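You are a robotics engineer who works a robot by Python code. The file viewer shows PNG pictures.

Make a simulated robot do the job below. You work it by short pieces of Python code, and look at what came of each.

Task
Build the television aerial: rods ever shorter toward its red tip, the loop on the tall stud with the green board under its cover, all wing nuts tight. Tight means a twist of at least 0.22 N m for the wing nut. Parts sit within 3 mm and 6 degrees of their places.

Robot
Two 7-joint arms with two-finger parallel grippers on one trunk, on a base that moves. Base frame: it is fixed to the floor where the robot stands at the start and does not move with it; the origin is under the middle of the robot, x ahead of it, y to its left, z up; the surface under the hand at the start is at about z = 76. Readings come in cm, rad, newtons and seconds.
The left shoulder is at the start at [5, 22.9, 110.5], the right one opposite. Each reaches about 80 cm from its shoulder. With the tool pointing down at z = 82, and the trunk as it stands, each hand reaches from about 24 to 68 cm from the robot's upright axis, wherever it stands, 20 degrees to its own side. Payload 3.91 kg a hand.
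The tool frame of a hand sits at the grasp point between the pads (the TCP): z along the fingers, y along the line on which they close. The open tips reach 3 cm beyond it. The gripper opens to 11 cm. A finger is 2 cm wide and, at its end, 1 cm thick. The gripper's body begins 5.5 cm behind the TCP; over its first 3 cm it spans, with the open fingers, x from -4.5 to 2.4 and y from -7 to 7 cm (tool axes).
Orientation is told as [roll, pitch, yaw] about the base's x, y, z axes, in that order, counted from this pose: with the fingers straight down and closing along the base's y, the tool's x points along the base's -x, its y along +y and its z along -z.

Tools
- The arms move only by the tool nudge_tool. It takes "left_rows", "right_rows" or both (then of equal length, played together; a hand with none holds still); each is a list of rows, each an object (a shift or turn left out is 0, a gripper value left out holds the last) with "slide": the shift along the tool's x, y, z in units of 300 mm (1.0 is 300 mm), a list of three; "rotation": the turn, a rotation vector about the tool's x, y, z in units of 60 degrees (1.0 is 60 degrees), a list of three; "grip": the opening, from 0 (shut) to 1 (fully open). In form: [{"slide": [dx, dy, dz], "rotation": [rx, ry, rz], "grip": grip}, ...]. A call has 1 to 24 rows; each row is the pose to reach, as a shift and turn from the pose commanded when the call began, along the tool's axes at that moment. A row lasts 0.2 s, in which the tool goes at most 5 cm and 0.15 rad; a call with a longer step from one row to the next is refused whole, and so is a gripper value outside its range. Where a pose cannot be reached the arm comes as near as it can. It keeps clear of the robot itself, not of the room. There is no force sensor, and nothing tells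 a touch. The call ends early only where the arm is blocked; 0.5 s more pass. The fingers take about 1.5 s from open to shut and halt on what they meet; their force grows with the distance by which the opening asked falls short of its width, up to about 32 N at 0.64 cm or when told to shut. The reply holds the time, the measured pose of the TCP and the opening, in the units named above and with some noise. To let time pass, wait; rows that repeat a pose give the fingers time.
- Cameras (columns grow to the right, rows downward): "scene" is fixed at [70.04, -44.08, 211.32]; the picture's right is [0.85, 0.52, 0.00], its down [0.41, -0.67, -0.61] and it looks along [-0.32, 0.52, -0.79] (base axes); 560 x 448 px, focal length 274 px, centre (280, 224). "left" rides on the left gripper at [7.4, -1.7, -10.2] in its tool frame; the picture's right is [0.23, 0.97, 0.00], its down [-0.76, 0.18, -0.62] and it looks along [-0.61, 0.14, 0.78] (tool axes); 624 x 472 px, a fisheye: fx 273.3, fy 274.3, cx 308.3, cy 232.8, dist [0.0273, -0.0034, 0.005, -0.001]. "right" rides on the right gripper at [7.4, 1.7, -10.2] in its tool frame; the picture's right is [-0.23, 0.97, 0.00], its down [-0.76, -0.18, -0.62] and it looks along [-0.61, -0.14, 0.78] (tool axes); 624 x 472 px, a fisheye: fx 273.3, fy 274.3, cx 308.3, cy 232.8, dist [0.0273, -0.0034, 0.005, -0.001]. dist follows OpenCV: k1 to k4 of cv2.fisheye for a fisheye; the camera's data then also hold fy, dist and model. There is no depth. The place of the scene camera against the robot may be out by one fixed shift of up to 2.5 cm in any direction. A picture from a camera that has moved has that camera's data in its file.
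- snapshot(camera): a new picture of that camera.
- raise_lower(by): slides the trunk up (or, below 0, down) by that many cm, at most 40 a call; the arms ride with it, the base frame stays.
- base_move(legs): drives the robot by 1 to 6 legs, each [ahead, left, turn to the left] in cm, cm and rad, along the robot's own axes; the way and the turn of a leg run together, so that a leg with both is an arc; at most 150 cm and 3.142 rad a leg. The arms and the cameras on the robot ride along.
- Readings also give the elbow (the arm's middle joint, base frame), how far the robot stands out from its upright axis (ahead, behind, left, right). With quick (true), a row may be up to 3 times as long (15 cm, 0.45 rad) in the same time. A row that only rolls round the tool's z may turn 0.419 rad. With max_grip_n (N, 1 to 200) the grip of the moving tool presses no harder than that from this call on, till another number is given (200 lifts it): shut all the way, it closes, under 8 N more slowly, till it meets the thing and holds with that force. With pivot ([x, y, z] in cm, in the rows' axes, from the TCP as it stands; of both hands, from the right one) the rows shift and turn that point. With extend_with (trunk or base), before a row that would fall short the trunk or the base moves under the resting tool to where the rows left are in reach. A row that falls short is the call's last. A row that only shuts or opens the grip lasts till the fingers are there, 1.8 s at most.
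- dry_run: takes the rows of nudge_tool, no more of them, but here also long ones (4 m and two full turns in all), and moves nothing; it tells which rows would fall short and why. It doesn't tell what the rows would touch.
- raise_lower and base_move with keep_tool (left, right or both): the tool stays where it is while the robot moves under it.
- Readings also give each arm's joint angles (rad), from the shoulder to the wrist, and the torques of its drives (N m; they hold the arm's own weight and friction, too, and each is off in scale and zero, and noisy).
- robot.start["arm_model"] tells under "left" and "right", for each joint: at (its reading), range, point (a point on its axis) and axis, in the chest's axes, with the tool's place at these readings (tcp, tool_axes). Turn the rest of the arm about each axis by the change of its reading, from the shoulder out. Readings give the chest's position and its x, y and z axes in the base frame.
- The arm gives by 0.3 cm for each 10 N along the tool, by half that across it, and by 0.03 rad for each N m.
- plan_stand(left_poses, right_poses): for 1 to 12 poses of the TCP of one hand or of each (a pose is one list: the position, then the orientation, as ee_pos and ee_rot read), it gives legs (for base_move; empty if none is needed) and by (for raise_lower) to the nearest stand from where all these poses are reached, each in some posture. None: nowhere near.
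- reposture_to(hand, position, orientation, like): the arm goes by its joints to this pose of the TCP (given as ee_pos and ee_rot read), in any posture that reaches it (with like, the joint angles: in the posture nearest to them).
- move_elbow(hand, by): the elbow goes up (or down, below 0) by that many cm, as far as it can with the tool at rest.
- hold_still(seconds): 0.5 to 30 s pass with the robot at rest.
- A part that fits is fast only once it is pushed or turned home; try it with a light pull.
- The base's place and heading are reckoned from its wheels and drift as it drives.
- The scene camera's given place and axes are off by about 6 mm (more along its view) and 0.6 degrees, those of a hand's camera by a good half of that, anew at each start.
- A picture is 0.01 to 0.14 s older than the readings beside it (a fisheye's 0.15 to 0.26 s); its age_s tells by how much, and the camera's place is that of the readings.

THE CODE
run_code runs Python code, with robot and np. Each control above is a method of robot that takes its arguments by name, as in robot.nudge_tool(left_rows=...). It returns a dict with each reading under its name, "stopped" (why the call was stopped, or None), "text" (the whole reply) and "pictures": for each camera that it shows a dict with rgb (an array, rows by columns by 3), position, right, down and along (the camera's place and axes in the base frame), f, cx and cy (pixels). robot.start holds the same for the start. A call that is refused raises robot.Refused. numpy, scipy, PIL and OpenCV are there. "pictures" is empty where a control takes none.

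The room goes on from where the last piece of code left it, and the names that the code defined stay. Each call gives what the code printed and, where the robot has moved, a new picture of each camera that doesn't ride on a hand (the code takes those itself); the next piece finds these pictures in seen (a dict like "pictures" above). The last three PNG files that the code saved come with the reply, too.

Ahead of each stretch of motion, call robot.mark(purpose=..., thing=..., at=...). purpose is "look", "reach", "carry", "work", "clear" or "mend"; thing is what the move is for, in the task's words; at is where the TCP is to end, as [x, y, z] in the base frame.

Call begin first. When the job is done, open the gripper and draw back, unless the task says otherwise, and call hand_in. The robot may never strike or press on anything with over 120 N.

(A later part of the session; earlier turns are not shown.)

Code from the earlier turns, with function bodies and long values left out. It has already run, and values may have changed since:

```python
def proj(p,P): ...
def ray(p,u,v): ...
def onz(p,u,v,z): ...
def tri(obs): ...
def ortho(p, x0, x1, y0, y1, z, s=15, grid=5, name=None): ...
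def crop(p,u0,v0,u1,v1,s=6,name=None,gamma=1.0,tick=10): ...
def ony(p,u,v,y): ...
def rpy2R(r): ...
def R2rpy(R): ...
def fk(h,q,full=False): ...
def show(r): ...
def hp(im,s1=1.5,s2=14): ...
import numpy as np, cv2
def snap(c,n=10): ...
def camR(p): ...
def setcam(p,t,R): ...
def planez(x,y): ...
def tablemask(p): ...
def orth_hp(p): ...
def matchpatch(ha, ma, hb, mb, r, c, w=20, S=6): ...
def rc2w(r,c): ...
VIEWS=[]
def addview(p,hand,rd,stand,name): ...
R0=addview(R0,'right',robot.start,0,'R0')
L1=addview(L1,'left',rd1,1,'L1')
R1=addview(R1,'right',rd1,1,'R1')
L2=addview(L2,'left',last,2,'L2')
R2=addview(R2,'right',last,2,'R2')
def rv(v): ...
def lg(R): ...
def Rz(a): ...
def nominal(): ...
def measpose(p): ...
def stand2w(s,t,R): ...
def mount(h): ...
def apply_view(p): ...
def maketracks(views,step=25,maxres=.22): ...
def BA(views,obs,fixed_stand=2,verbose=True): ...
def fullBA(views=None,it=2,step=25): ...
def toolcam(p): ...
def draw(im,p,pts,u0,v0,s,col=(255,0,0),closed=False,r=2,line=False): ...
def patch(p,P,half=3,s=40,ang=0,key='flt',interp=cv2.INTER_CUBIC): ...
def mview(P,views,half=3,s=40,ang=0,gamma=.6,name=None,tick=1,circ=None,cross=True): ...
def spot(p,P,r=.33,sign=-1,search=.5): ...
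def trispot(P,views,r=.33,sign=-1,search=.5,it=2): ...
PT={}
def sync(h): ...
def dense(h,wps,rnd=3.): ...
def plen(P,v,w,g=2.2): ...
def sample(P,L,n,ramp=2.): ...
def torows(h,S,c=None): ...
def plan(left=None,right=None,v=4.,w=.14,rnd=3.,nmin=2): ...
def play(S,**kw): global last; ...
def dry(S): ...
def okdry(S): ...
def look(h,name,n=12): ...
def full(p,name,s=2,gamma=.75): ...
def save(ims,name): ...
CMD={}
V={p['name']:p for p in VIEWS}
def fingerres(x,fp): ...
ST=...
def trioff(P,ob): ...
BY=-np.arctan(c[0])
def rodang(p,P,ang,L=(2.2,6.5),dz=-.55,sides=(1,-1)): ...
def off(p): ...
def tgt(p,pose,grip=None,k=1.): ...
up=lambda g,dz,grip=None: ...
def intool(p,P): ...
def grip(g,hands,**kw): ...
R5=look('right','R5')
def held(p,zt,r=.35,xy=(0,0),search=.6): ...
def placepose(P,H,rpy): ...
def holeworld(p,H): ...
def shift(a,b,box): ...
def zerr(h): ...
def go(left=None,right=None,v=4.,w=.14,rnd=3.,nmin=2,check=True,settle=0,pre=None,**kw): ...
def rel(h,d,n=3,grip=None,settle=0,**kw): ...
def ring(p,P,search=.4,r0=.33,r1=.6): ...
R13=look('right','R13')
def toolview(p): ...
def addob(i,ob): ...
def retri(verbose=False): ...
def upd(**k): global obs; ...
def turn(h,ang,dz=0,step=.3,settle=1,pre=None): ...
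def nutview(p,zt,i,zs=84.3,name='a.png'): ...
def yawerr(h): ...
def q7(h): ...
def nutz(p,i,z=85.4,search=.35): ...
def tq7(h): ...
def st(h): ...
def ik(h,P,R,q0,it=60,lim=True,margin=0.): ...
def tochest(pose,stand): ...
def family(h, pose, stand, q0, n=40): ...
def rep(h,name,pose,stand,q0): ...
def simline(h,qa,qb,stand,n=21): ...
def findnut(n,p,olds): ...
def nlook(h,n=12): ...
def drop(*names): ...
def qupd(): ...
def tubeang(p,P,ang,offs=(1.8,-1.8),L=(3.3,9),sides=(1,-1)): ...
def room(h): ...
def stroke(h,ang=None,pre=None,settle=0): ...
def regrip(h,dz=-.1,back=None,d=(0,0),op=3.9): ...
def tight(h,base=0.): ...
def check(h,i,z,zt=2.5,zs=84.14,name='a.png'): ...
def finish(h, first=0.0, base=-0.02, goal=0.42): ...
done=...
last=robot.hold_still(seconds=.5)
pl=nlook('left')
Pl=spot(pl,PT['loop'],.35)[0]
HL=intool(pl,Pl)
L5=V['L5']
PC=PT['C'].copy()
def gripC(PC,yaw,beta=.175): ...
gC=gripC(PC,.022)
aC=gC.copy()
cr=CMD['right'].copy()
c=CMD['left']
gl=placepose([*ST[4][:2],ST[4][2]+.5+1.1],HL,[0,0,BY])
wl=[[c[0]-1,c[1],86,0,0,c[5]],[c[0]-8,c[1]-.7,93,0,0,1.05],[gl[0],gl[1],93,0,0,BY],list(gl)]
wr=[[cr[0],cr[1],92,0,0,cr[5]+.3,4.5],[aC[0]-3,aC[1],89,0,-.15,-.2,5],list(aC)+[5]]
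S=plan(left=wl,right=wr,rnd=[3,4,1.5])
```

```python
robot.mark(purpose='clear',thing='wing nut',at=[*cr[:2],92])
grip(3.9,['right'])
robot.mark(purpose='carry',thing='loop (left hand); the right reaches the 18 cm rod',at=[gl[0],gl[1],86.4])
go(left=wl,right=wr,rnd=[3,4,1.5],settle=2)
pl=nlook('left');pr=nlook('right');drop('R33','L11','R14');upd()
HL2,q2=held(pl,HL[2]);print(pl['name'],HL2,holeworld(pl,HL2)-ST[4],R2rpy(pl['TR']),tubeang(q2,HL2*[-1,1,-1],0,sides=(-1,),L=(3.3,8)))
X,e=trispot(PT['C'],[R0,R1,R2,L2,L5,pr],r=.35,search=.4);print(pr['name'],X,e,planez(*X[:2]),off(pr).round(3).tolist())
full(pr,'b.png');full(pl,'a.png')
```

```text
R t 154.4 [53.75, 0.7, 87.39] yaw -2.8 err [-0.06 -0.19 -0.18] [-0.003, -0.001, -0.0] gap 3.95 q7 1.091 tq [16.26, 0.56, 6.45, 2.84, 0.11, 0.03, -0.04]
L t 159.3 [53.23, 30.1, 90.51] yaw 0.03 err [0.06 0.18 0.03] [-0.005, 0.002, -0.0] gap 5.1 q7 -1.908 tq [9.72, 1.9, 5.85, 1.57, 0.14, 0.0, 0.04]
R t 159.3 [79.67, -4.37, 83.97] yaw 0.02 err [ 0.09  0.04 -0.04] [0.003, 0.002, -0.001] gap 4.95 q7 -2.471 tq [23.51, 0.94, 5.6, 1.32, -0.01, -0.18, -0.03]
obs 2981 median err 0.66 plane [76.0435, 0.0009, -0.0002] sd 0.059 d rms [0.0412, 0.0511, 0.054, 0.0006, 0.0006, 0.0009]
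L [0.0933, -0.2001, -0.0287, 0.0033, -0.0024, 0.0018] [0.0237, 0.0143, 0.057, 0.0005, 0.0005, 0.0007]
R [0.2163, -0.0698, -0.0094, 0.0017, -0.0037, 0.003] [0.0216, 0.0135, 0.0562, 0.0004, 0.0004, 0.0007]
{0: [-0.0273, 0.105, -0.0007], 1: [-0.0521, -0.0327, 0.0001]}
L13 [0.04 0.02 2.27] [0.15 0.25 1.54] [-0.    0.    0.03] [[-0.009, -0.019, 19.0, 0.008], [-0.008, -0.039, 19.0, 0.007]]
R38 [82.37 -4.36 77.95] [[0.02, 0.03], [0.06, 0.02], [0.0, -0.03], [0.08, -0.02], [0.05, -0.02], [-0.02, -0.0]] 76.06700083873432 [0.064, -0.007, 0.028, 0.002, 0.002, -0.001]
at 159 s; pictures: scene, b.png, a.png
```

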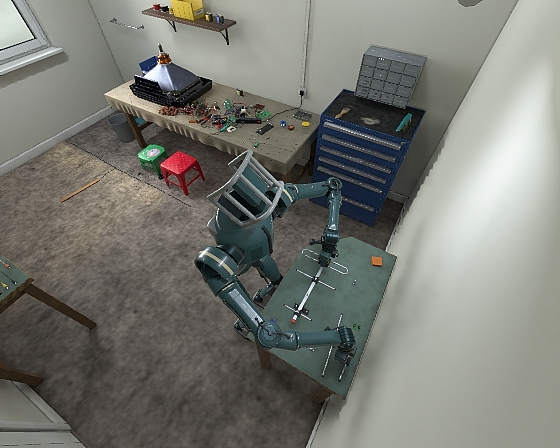

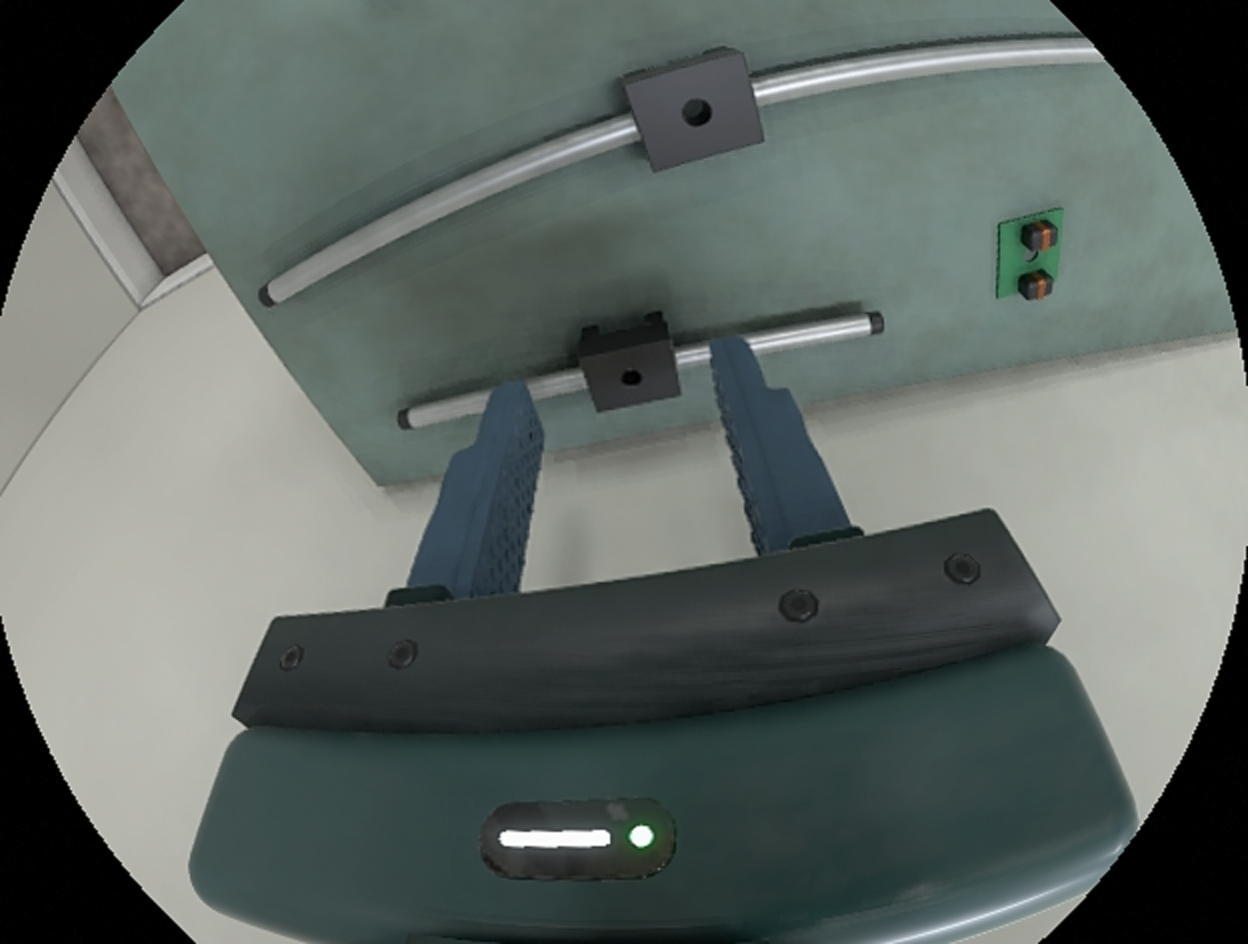

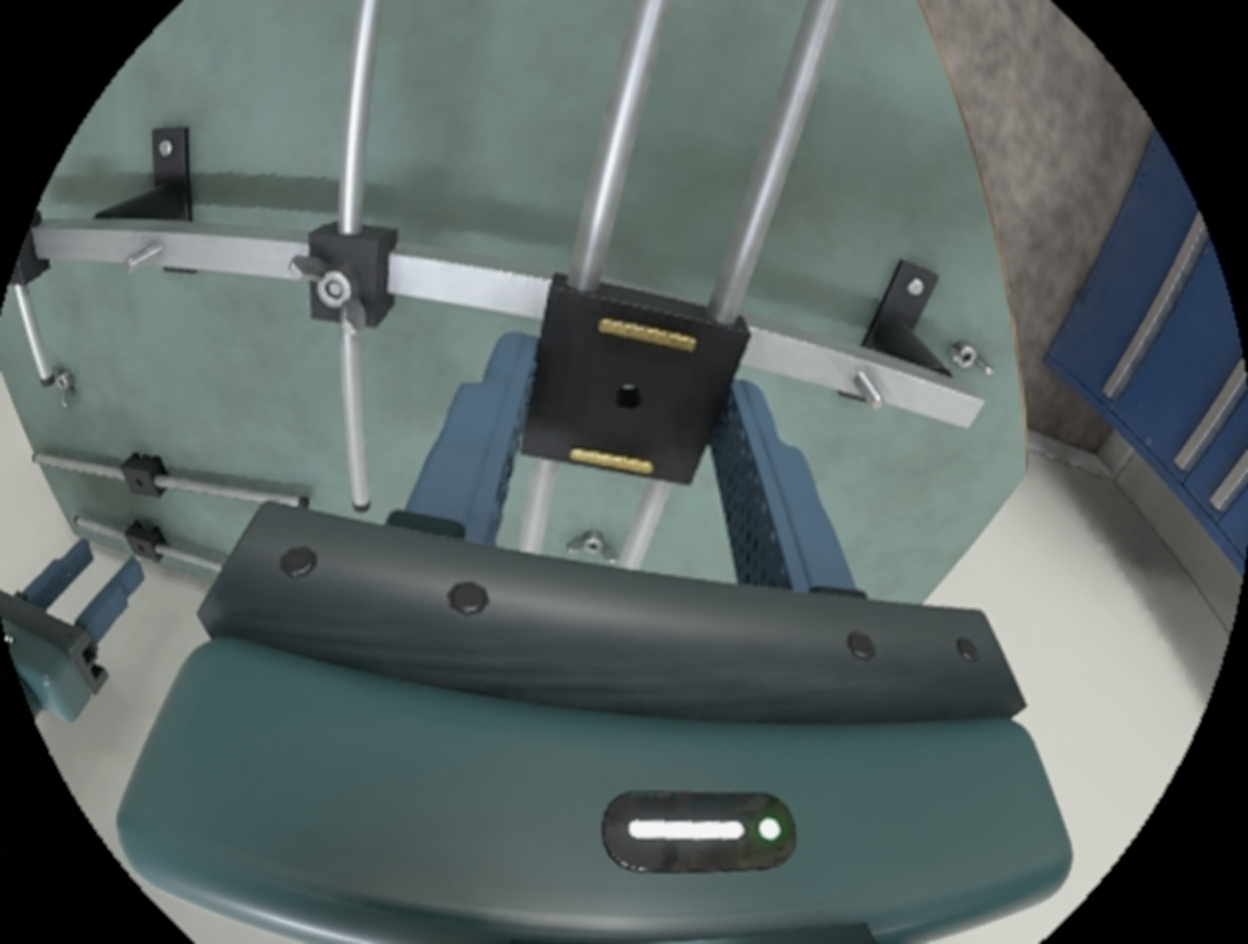

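```python
R38=V['R38']
PC=spot(R38,X,.35)[0];ra=rodang(R38,PC,1.597,(2.2,3.5));print(PC,ra)
gC=gripC(PC,.026);gC[:3]-=[.05,0,0];aC=gC.copy();aC[:3]-=rpy2R(gC[3:])[:,2]*2
S=plan(right=[list(aC)+[4.8],list(gC)],v=1.5,rnd=1);okdry(S);r=S['right'];r=np.vstack([r,r[-1:],r[-1:]])
l0=CMD['left'].copy();l1=l0+[-.12,-.19,-.2,0,0,.008,0];t=np.clip(np.arange(1,len(r)+1)/3,0,1)[:,None]
play({'right':r,'left':l0+(l1-l0)*t})
pl=nlook('left');pr=nlook('right');qupd()
HL2,q2=held(pl,HL[2]);e=holeworld(pl,HL2)-ST[4];print(pl['name'],HL2,e,R2rpy(pl['TR']).round(3).tolist())
Pc=spot(pr,PC,.35)[0];print(pr['name'],Pc,'rod in tool',intool(pr,Pc-[0,0,.55]),off(pr).round(3).tolist())
save([np.hstack([crop(pr,230,130,400,270,s=5,gamma=.7,tick=20),mview(HL2*[-1,1,-1],[q2],.8,250,tick=.2,circ=[.35]).repeat(1,0)[:400].tolist() and np.pad(mview(HL2*[-1,1,-1],[q2],.8,250,tick=.2,circ=[.35]),((0,300),(0,0),(0,0)))]),
  np.hstack([mview(ST[3],[pl],.8,150,tick=.2,circ=[.21]),mview(ST[5],[pl,V['L5'],L2],.8,150,tick=.2,circ=[.21]),mview(ST[4],[V['L5']],.8,150,tick=.2,circ=[.21])])],'a.png')
Pb=np.array([80.8,12.4,planez(80.8,12.4)+.16]);save([mview(Pb,[R38,pr,R2],2.5,85,ang=.17,tick=.5)],'b.png')
```

```text
[82.35 -4.37 77.95] (np.float64(1.5921883940342054), np.float64(-0.0012351498835332913), 9, np.float64(0.008823571801545797))
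R t 160.8 [80.28, -4.42, 79.58] yaw 0.03 err [ 0.01 -0.    0.  ] [0.002, 0.003, 0.001] gap 4.85 q7 -2.552 tq [23.61, 0.87, 4.96, 1.61, 0.05, -0.09, -0.03]
L t 160.8 [53.07, 29.81, 90.2] yaw 0.04 err [ 0.02  0.08 -0.08] [-0.003, 0.001, 0.001] gap 5.1 q7 -1.887 tq [9.27, 1.96, 5.68, 1.25, 0.1, -0.02, 0.02]
L14 [0.04 0.   2.27] [ 0.02 -0.09  1.31] [-0.003, 0.001, 0.039]
R39 [82.37 -4.35 77.95] rod in tool [-1.69  0.03  2.59] [0.001, -0.023, 0.083, 0.002, 0.002, 0.0]
at 161 s; pictures: scene, a.png, b.png
```

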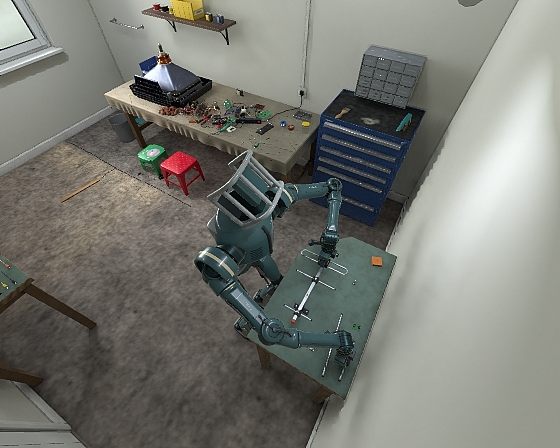

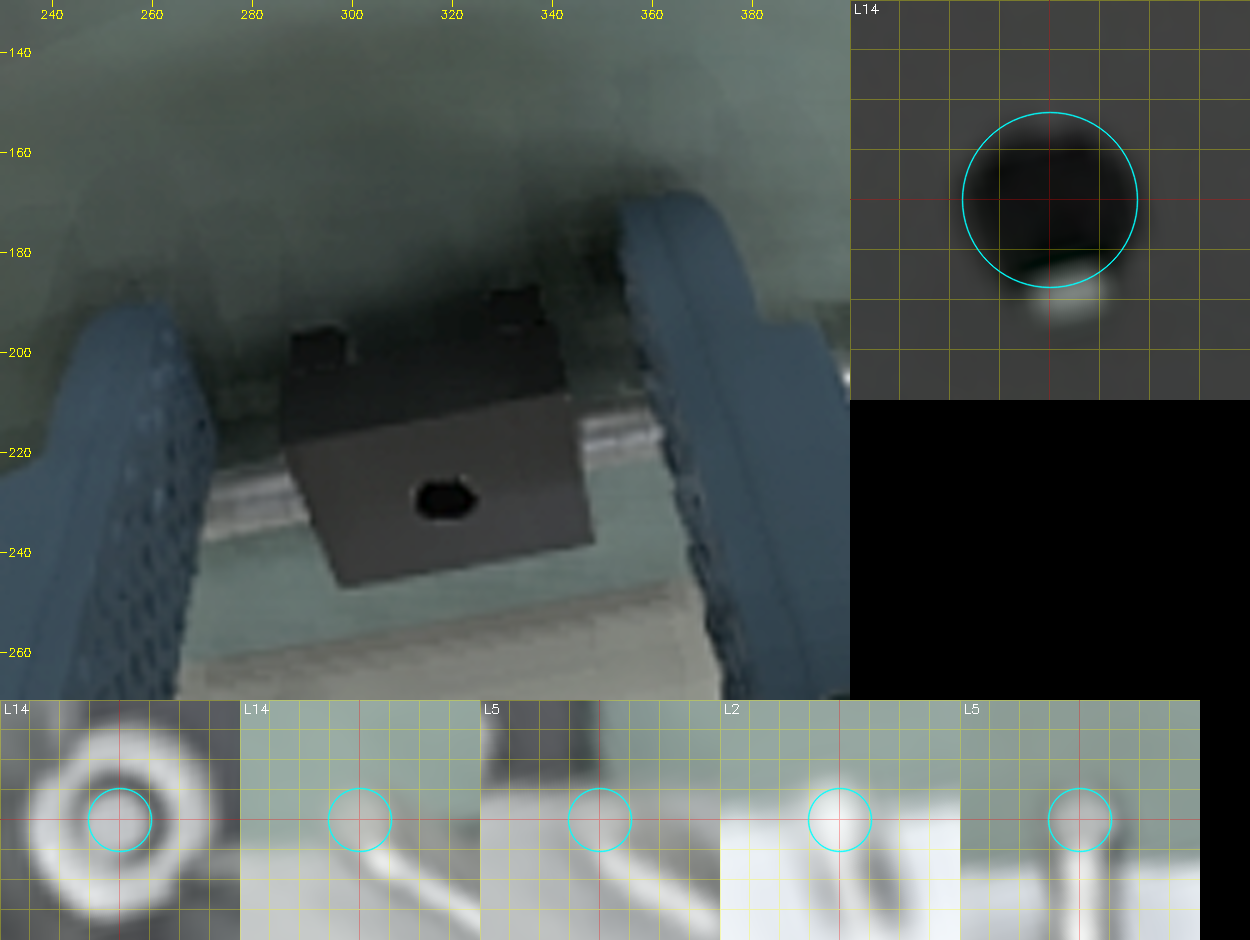

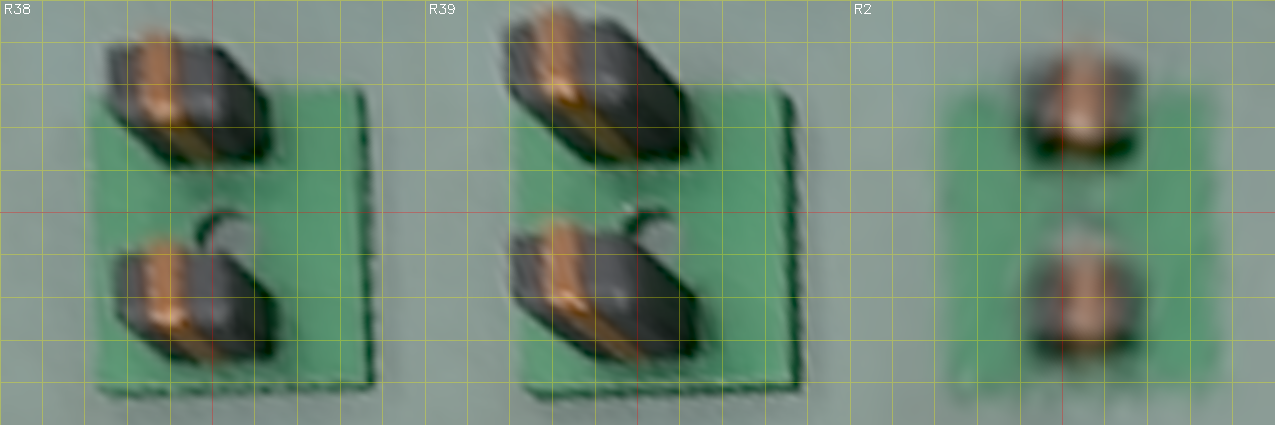

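```python
z0=zerr('left');l0=CMD['left'].copy();l1=l0+[.03,.07,-.05,0,0,0,0];l2=l1+[0,0,-.75,0,0,0,0]
r0=CMD['right'].copy();r1=r0+[.1,0,-.03,0,0,0,0];r1[6]=4.0;r2=r1.copy();r2[6]=0
play({'left':np.array([l1,l1+(l2-l1)*.2,l1+(l2-l1)*.7,l2]),'right':np.array([r1,r2,r2,r2])})
if zerr('left')-z0<.25:
    rel('left',[0,0,-(ST[4][2]+e[2]-.8-84.14)-.1],6,settle=2);st('right')
pl=nlook('left');pr=nlook('right');drop('L13','R39');qupd()
HL=np.array([.1,0,2.27]);print(pl['name'],holeworld(pl,HL),off(pl).round(3).tolist())
Pc=spot(pr,PC,.35)[0];HC=intool(pr,Pc);print(pr['name'],Pc,'hole in tool',HC,rodang(pr,Pc,1.597,(3.9,8.5),sides=(1,)),R2rpy(pr['TR']).round(3).tolist())
RC=pr['TR'].copy();uvC=proj(pr,Pc)
save(np.hstack([crop(pr,240,130,390,270,s=4,gamma=.7,tick=20),crop(pl,230,130,400,270,s=4,gamma=.7,tick=20)]),'a.png')
save(mview(Pc,[pr,R38],2,120,ang=.026,tick=.5),'b.png')
```

```text
L t 162.0 [53.03, 29.88, 89.56] yaw 0.04 err [-0.05  0.08  0.08] [-0.003, 0.001, 0.001] gap 5.1 q7 -1.89 tq [8.83, 2.72, 5.51, 1.59, 0.02, -0.13, 0.02]
R t 162.0 [80.39, -4.41, 79.62] yaw 0.03 err [0.02 0.01 0.07] [0.005, -0.001, 0.001] gap 3.08 q7 -2.56 tq [20.82, 1.13, 4.42, 1.28, 0.12, 0.12, -0.08]
L t 163.7 [53.15, 29.94, 86.55] yaw 0.04 err [0.07 0.14 0.15] [0.001, -0.002, 0.001] gap 5.1 q7 -1.897 tq [8.67, 1.68, 4.82, 1.42, 0.18, -0.06, -0.03]
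R t 163.7 [80.37, -4.43, 79.62] yaw 0.03 err [ 0.   -0.01  0.07] [0.005, -0.001, 0.001] gap 3.08 q7 -2.56 tq [20.73, 0.69, 4.11, 0.79, 0.09, 0.16, -0.08]
L15 [53.06 29.87 84.21] [0.076, 0.083, 0.079, -0.001, -0.002, 0.001]
R40 [82.36 -4.5  77.95] hole in tool [-1.61  0.02  1.98] (np.float64(1.602980874864417), np.float64(-0.07604668822713292), 19, np.float64(0.009576634660124905)) [0.004, -0.176, 0.026]
at 164 s; pictures: scene, a.png, b.png
```

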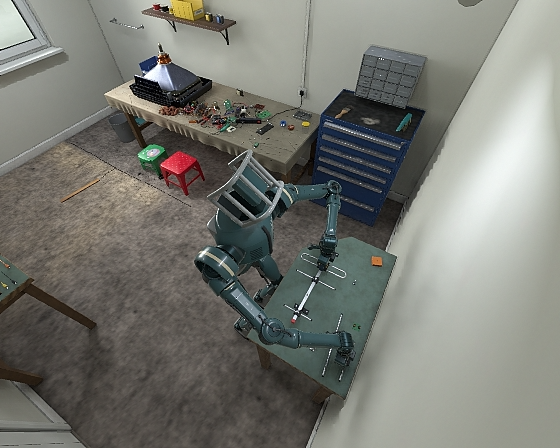

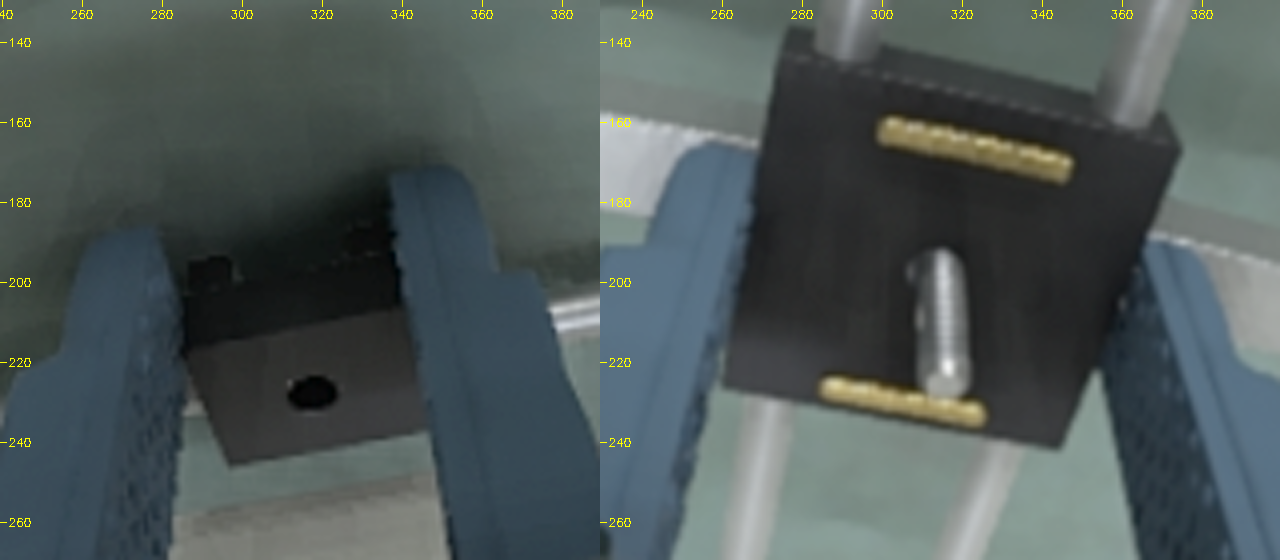

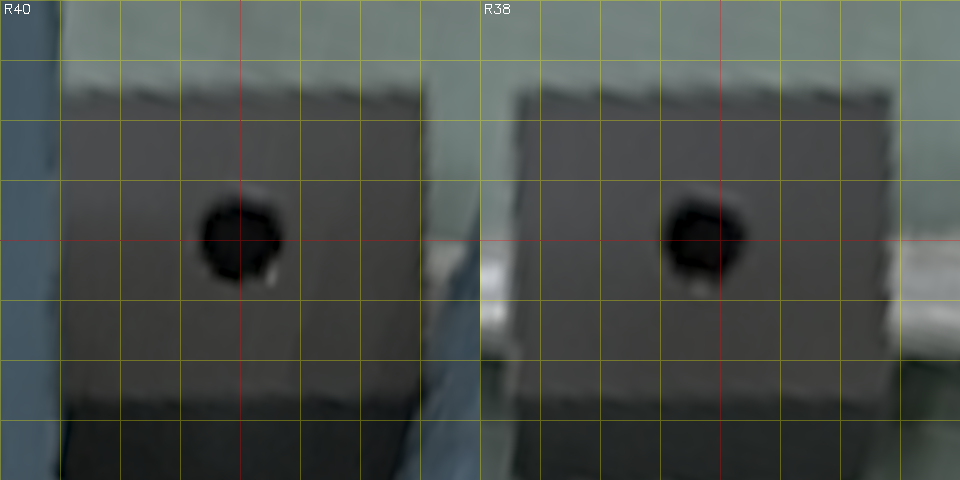

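```python
robot.mark(purpose='clear',thing='loop',at=[60,41,94])
grip(6.4,['left'])
c=CMD['left'];cr=CMD['right']
rpyC=[0.002,-.176,BY-1.597+.026]
gr=placepose([*ST[2][:2],ST[2][2]+.45+1.1],HC,rpyC)
wl=[[c[0],c[1],93,0,0,c[5]],[60,41,94,0,0,.3,5]]
wr=[[cr[0]-1.2,cr[1],86,0,-.175,cr[5]],[cr[0]-8,cr[1]+4,90.5,0,-.175,-.4],[gr[0],gr[1],gr[2]+2.4,*rpyC],list(gr)]
robot.mark(purpose='carry',thing='18 cm rod',at=[gr[0],gr[1],gr[2]-2.4])
go(left=wl,right=wr,rnd=[3,4,1.2],settle=2)
pr=nlook('right');upd()
def heldC(p,HC,Rrel):
    # view in the part's frame (level, x = hand's forward), hole at the origin
    q=dict(p);o=p['T']+p['TR']@HC;Q=p['TR']@Rrel;setcam(q,Q.T@(p['position']-o),Q.T@camR(p));return q,o,Q
RrelC=RC.T@Rz(.026)
q,o,Q=heldC(pr,HC,RrelC);d=spot(q,[0,0,0],.35)[0];e=o+Q@d-ST[2]
print(pr['name'],'shift in hand',d,'err',e,R2rpy(pr['TR']).round(3).tolist(),'part tilt',lg(Q).round(3).tolist())
q0=heldC(V['R40'],HC,RrelC)[0]
save([crop(pr,220,110,420,270,s=5,gamma=.7,tick=20),np.hstack([mview([0,0,0],[q0,q],2,100,tick=.5),mview(ST[1],[pr],1,200,tick=.2,circ=[.21])])],'a.png');full(pr,'b.png')
```

```text
L t 164.3 [53.24, 29.86, 86.47] yaw 0.04 err [0.16 0.06 0.07] [0.001, -0.002, 0.001] gap 6.38 q7 -1.897 tq [8.72, 2.75, 5.8, 1.79, 0.14, -0.12, -0.02]
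L t 167.8 [59.98, 40.94, 94.16] yaw 0.3 err [-0.02 -0.06  0.16] [-0.001, 0.002, -0.001] gap 4.99 q7 -2.082 tq [9.22, 2.82, 6.48, 0.4, 0.02, -0.01, 0.0]
R t 167.8 [53.45, 12.6, 88.14] yaw -1.54 err [-0.03 -0.27  0.02] [0.001, -0.003, 0.001] gap 3.08 q7 0.017 tq [17.62, -0.15, 7.28, 2.0, 0.13, 0.15, -0.16]
obs 3168 median err 0.69 plane [76.0186, 0.0009, 0.0] sd 0.055 d rms [0.0401, 0.049, 0.0515, 0.0006, 0.0006, 0.0009]
L [0.1057, -0.21, -0.012, 0.0032, -0.0026, 0.0017] [0.0215, 0.0138, 0.0537, 0.0004, 0.0005, 0.0007]
R [0.2045, -0.0642, 0.0124, 0.0018, -0.0038, 0.0029] [0.0188, 0.0127, 0.0527, 0.0003, 0.0004, 0.0006]
{0: [-0.0261, 0.1222, -0.0007], 1: [-0.0524, -0.0131, 0.0002]}
R41 shift in hand [-0.02 -0.01  0.  ] err [-0.05 -0.22  1.63] [0.005, -0.175, -1.544] part tilt [0.002, -0.0, -1.543]
at 168 s; pictures: scene, a.png, b.png
```

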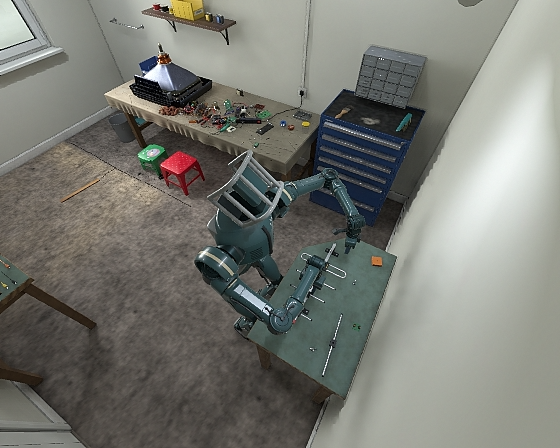

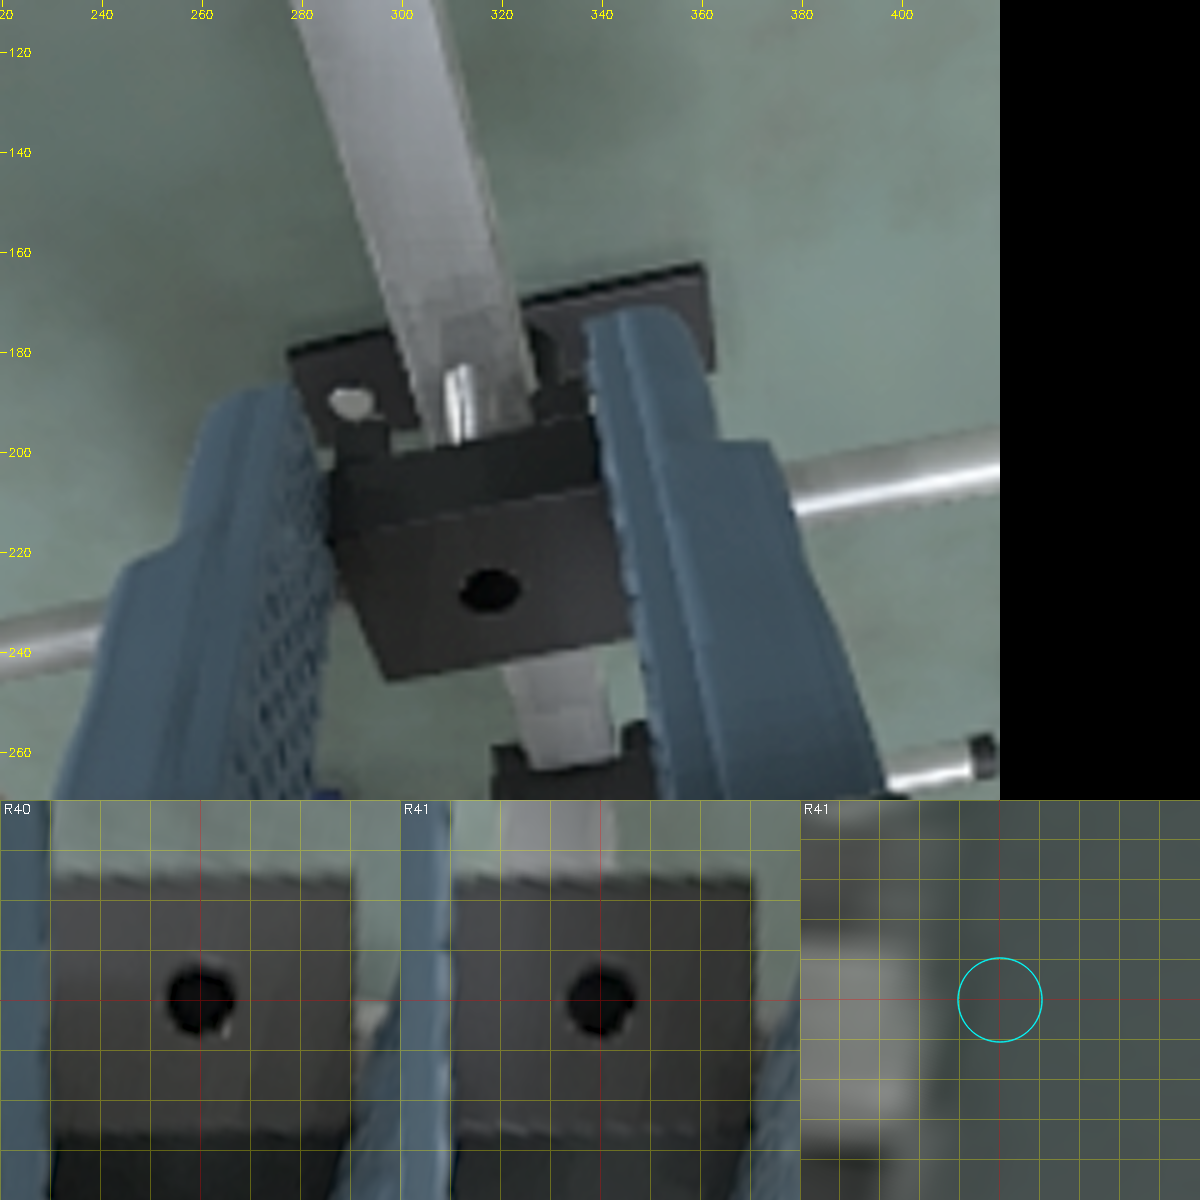

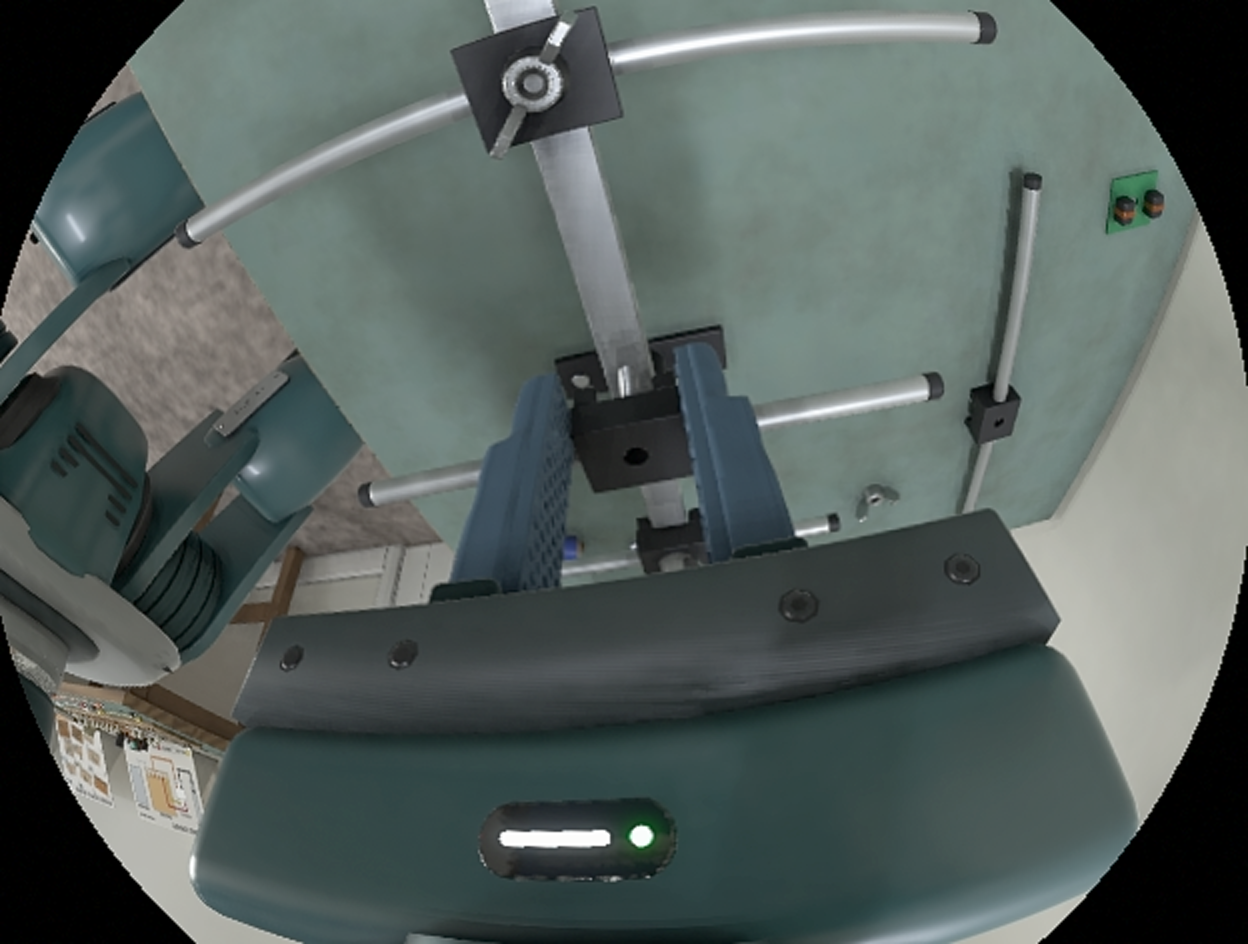

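```python
def errC(p):
    q,o,Q=heldC(p,HC,RrelC);d=spot(q,[0,0,0],.35)[0]-[.035,0,0];return o+Q@d-ST[2]
rel('right',[.04,.14,-.3],2,settle=2)
pr=nlook('right');qupd();e=errC(pr);print(pr['name'],e)
save(np.hstack([mview(ST[3],[pr],.8,200,tick=.2,circ=[.21]),mview([*ST[2][:2],83.05],[pr],1.6,100,tick=.5,circ=[.3])]),'b.png')
if np.hypot(*e[:2])<.11:
    z0=zerr('right')
    rel('right',[-e[0]*.55,-e[1]*.55,-.8],3)
    if zerr('right')-z0<.25:
        rel('right',[0,0,-(ST[2][2]+e[2]-.8-84.14)-.06],4,settle=2)
    pr=nlook('right');qupd();q,o,Q=heldC(pr,HC,RrelC);print(pr['name'],o)
    save([crop(pr,220,110,420,270,s=5,gamma=.7,tick=20),mview([0,0,0],[q0,q],2,100,tick=.5)],'a.png')
```

```text
R t 168.7 [53.36, 12.9, 87.81] yaw -1.54 err [-0.16 -0.11 -0.01] [0.001, -0.005, 0.001] gap 3.08 q7 0.019 tq [17.09, -0.75, 7.22, 2.29, 0.15, 0.17, -0.09]
R42 [-0.07 -0.05  1.25]
R t 169.6 [53.5, 12.86, 87.14] yaw -1.54 err [-0.06 -0.17  0.12] [0.001, -0.005, 0.001] gap 3.08 q7 0.016 tq [16.18, -0.99, 6.67, 1.69, 0.06, 0.06, -0.16]
R t 170.9 [53.52, 12.81, 86.01] yaw -1.54 err [-0.04 -0.22  0.23] [-0.003, -0.002, -0.0] gap 3.08 q7 0.005 tq [14.8, -1.07, 5.52, 1.36, -0.25, -0.63, -0.16]
R43 [53.57 10.98 84.24]
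at 171 s; pictures: scene, b.png, a.png
```

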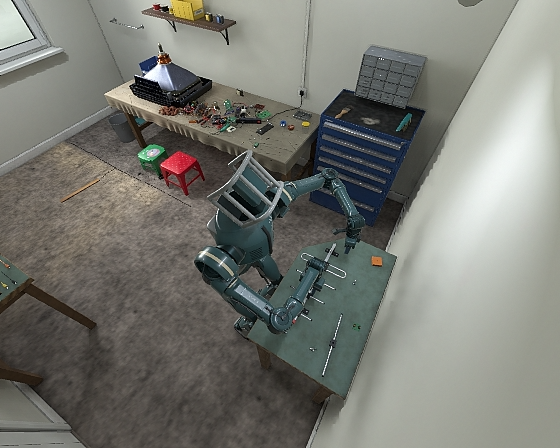

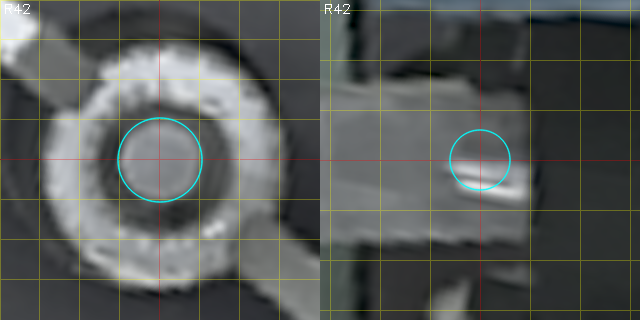

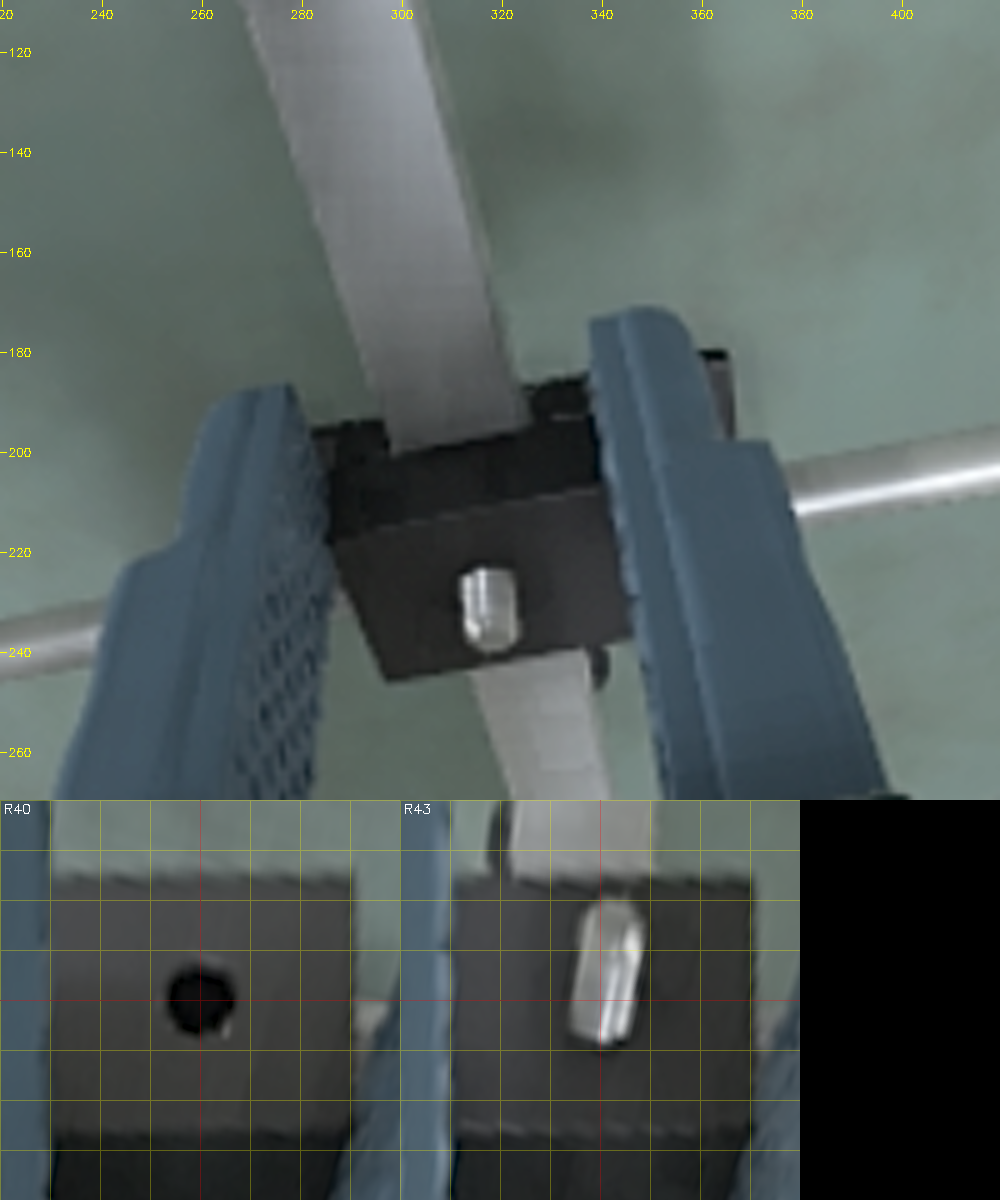

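```python
robot.mark(purpose='clear',thing='18 cm rod',at=[53.6,14.2,91])
grip(4.4,['right'])
c=CMD['right'];N=PT['N3']
robot.mark(purpose='reach',thing='wing nut',at=[*N[:2],79.3])
go(right=[[c[0],c[1]+1.4,91.5,c[3],c[4],c[5],4.4],[N[0]-1,N[1]+2,89,0,0,.5,3.4],[N[0],N[1],82.5,0,0,.59,3.4]],rnd=[1.5,4],settle=2)
pr=nlook('right');drop('R42','R43','R40','L14');upd()
N=findnut('N3',pr,[R0,R1,R2,R5,V['R41']]);print(pr['name'],off(pr).round(3).tolist())
save(np.hstack([mview(N+[0,0,dz],[pr],2,100,ang=.59,tick=.5,gamma=.8) for dz in(0,.8)]),'a.png')
```

```text
R t 171.6 [53.48, 13.07, 85.45] yaw -1.54 err [-0.08  0.04 -0.33] [-0.005, -0.002, -0.0] gap 4.4 q7 0.003 tq [17.39, -1.38, 7.02, 2.0, 0.13, 0.05, -0.2]
R t 175.8 [67.42, -8.31, 82.56] yaw 0.59 err [ 0.26 -0.31  0.06] [-0.002, -0.0, -0.002] gap 3.38 q7 -2.812 tq [19.91, 1.13, 6.87, 1.98, 0.08, 0.0, -0.01]
obs 3031 median err 0.69 plane [76.0262, 0.0009, 0.0] sd 0.056 d rms [0.04, 0.0499, 0.0541, 0.0006, 0.0005, 0.0009]
L [0.1064, -0.2068, -0.0272, 0.0033, -0.0028, 0.0019] [0.0222, 0.014, 0.0544, 0.0004, 0.0005, 0.0007]
R [0.2073, -0.0689, 0.0016, 0.0018, -0.0039, 0.0031] [0.0192, 0.013, 0.0534, 0.0003, 0.0004, 0.0007]
{0: [-0.0299, 0.1212, -0.0007], 1: [-0.0487, -0.0152, 0.0002]}
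N3 [67.19 -8.01 76.83] [67.19 -8.02 76.83] [[-0.03, 0.04], [0.03, -0.01], [-0.01, -0.02], [-0.04, 0.0], [-0.02, 0.01], [0.01, 0.0]] table 76.03
R44 [0.208, -0.243, -0.019, -0.003, 0.001, -0.003]
at 176 s; pictures: scene, a.png
```

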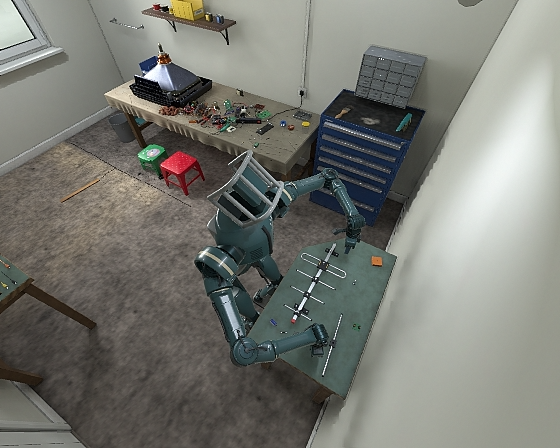

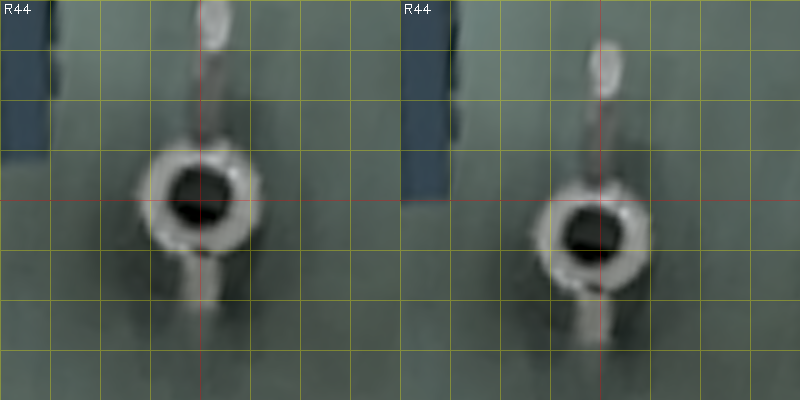

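```python
def picknut(h,N,yaw,bias):
    g=[N[0]+bias[0],N[1]+bias[1],N[2]+2.45+bias[2],0,0,yaw,2.5]
    go(**{h:[up(g,1.5),g]},v=1.5,rnd=1,settle=2)
    p=nlook(h);qupd();Nn=ring(p,N)[0];t=intool(p,Nn);print(p['name'],'nut in tool',t,off(p).round(3).tolist())
    d=Nn-p['T']+[0,0,2.47]
    assert np.abs(d).max()<.5
    c=CMD[h].copy();S=[]
    if abs(t[0])>.06 or abs(t[1])>.15 or abs(d[2])>.1:
        c[:3]+=d*.8;c[6]=2.0;S=[c.copy(),c.copy()]
    c[6]=0;play({h:np.array(S+[c,c])})
    VIEWS.pop();p=nlook(h);qupd();zt=p['T'][2]-N[2];print(p['name'],'depth',zt)
    save(np.hstack([crop(p,250,150,370,250,s=4,gamma=.7,tick=20),mview([0,0,-zt],[toolview(p)],1,200,tick=.2,circ=[.33,.6])]),'b.png');VIEWS.pop()
    return zt
zt=picknut('right',N,.545,[-.1,.13,.08])
```

```text
R t 177.1 [67.0, -7.98, 79.22] yaw 0.55 err [-0.09 -0.09 -0.14] [-0.001, -0.002, -0.0] gap 2.53 q7 -2.772 tq [19.93, 1.71, 6.83, 1.99, 0.12, -0.01, -0.09]
R45 nut in tool [-0.09 -0.13  2.4 ] [-0.055, -0.068, -0.131, -0.004, -0.0, 0.001]
R t 178.3 [67.17, -7.93, 79.35] yaw 0.55 err [-0.04  0.01 -0.07] [-0.001, -0.002, -0.0] gap 1.21 q7 -2.775 tq [18.46, 0.95, 6.69, 1.6, 0.16, 0.01, -0.09]
R46 depth 2.5037337824678616
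at 178 s; pictures: scene, b.png
```

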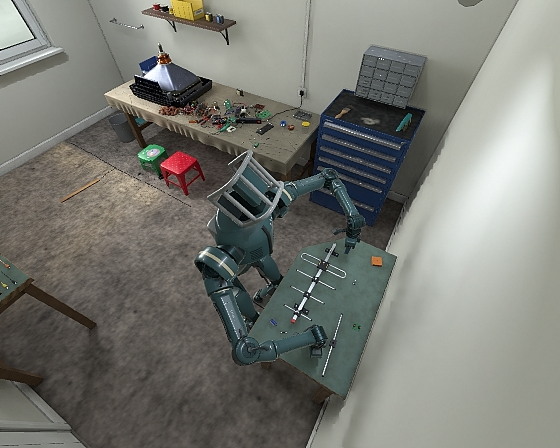

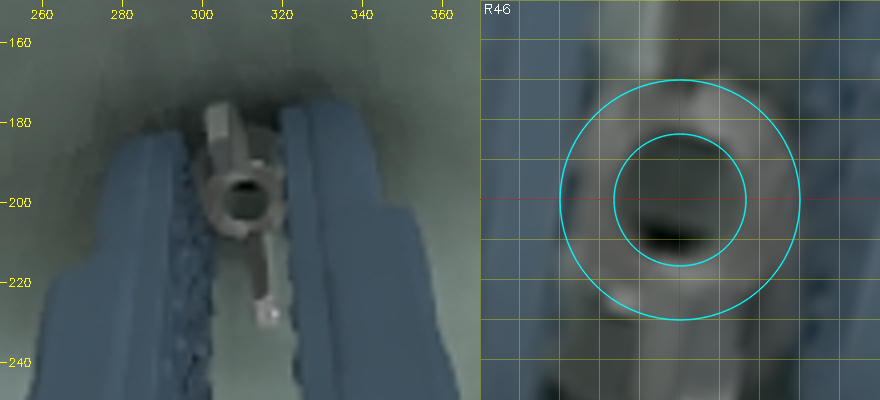

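```python
robot.mark(purpose='carry',thing='wing nut',at=[*ST[2][:2],88])
c=CMD['right'];P=ST[2]
go(right=[[c[0]-1,c[1]+1,91,0,0,c[5]+.1],[P[0],P[1],90.6,0,0,1.3]],rnd=6,settle=2)
pr=nlook('right');qupd();print(pr['name'],off(pr).round(3).tolist())
def nutcheck(p,i,zt,zs=84.14):
    save([crop(p,200,90,440,260,s=5,gamma=.7,tick=20),np.hstack([mview([0,0,-zt],[toolview(p)],1,200,tick=.2,gamma=.6,circ=[.33,.6]),mview(ST[i],[p],1,200,tick=.2,gamma=.8,circ=[.21]),mview([*ST[i][:2],zs],[p],2,100,ang=BY,tick=.5,gamma=.6)])],'a.png')
nutcheck(pr,2,zt)
```

```text
R t 180.8 [53.47, 10.65, 90.51] yaw 1.3 err [-0.1  -0.29 -0.09] [0.0, 0.004, -0.0] gap 1.21 q7 -2.819 tq [16.56, 0.67, 7.25, 1.32, 0.19, -0.04, -0.14]
R47 [-0.073, -0.164, -0.103, 0.002, 0.002, 0.001]
at 181 s; pictures: scene, a.png
```

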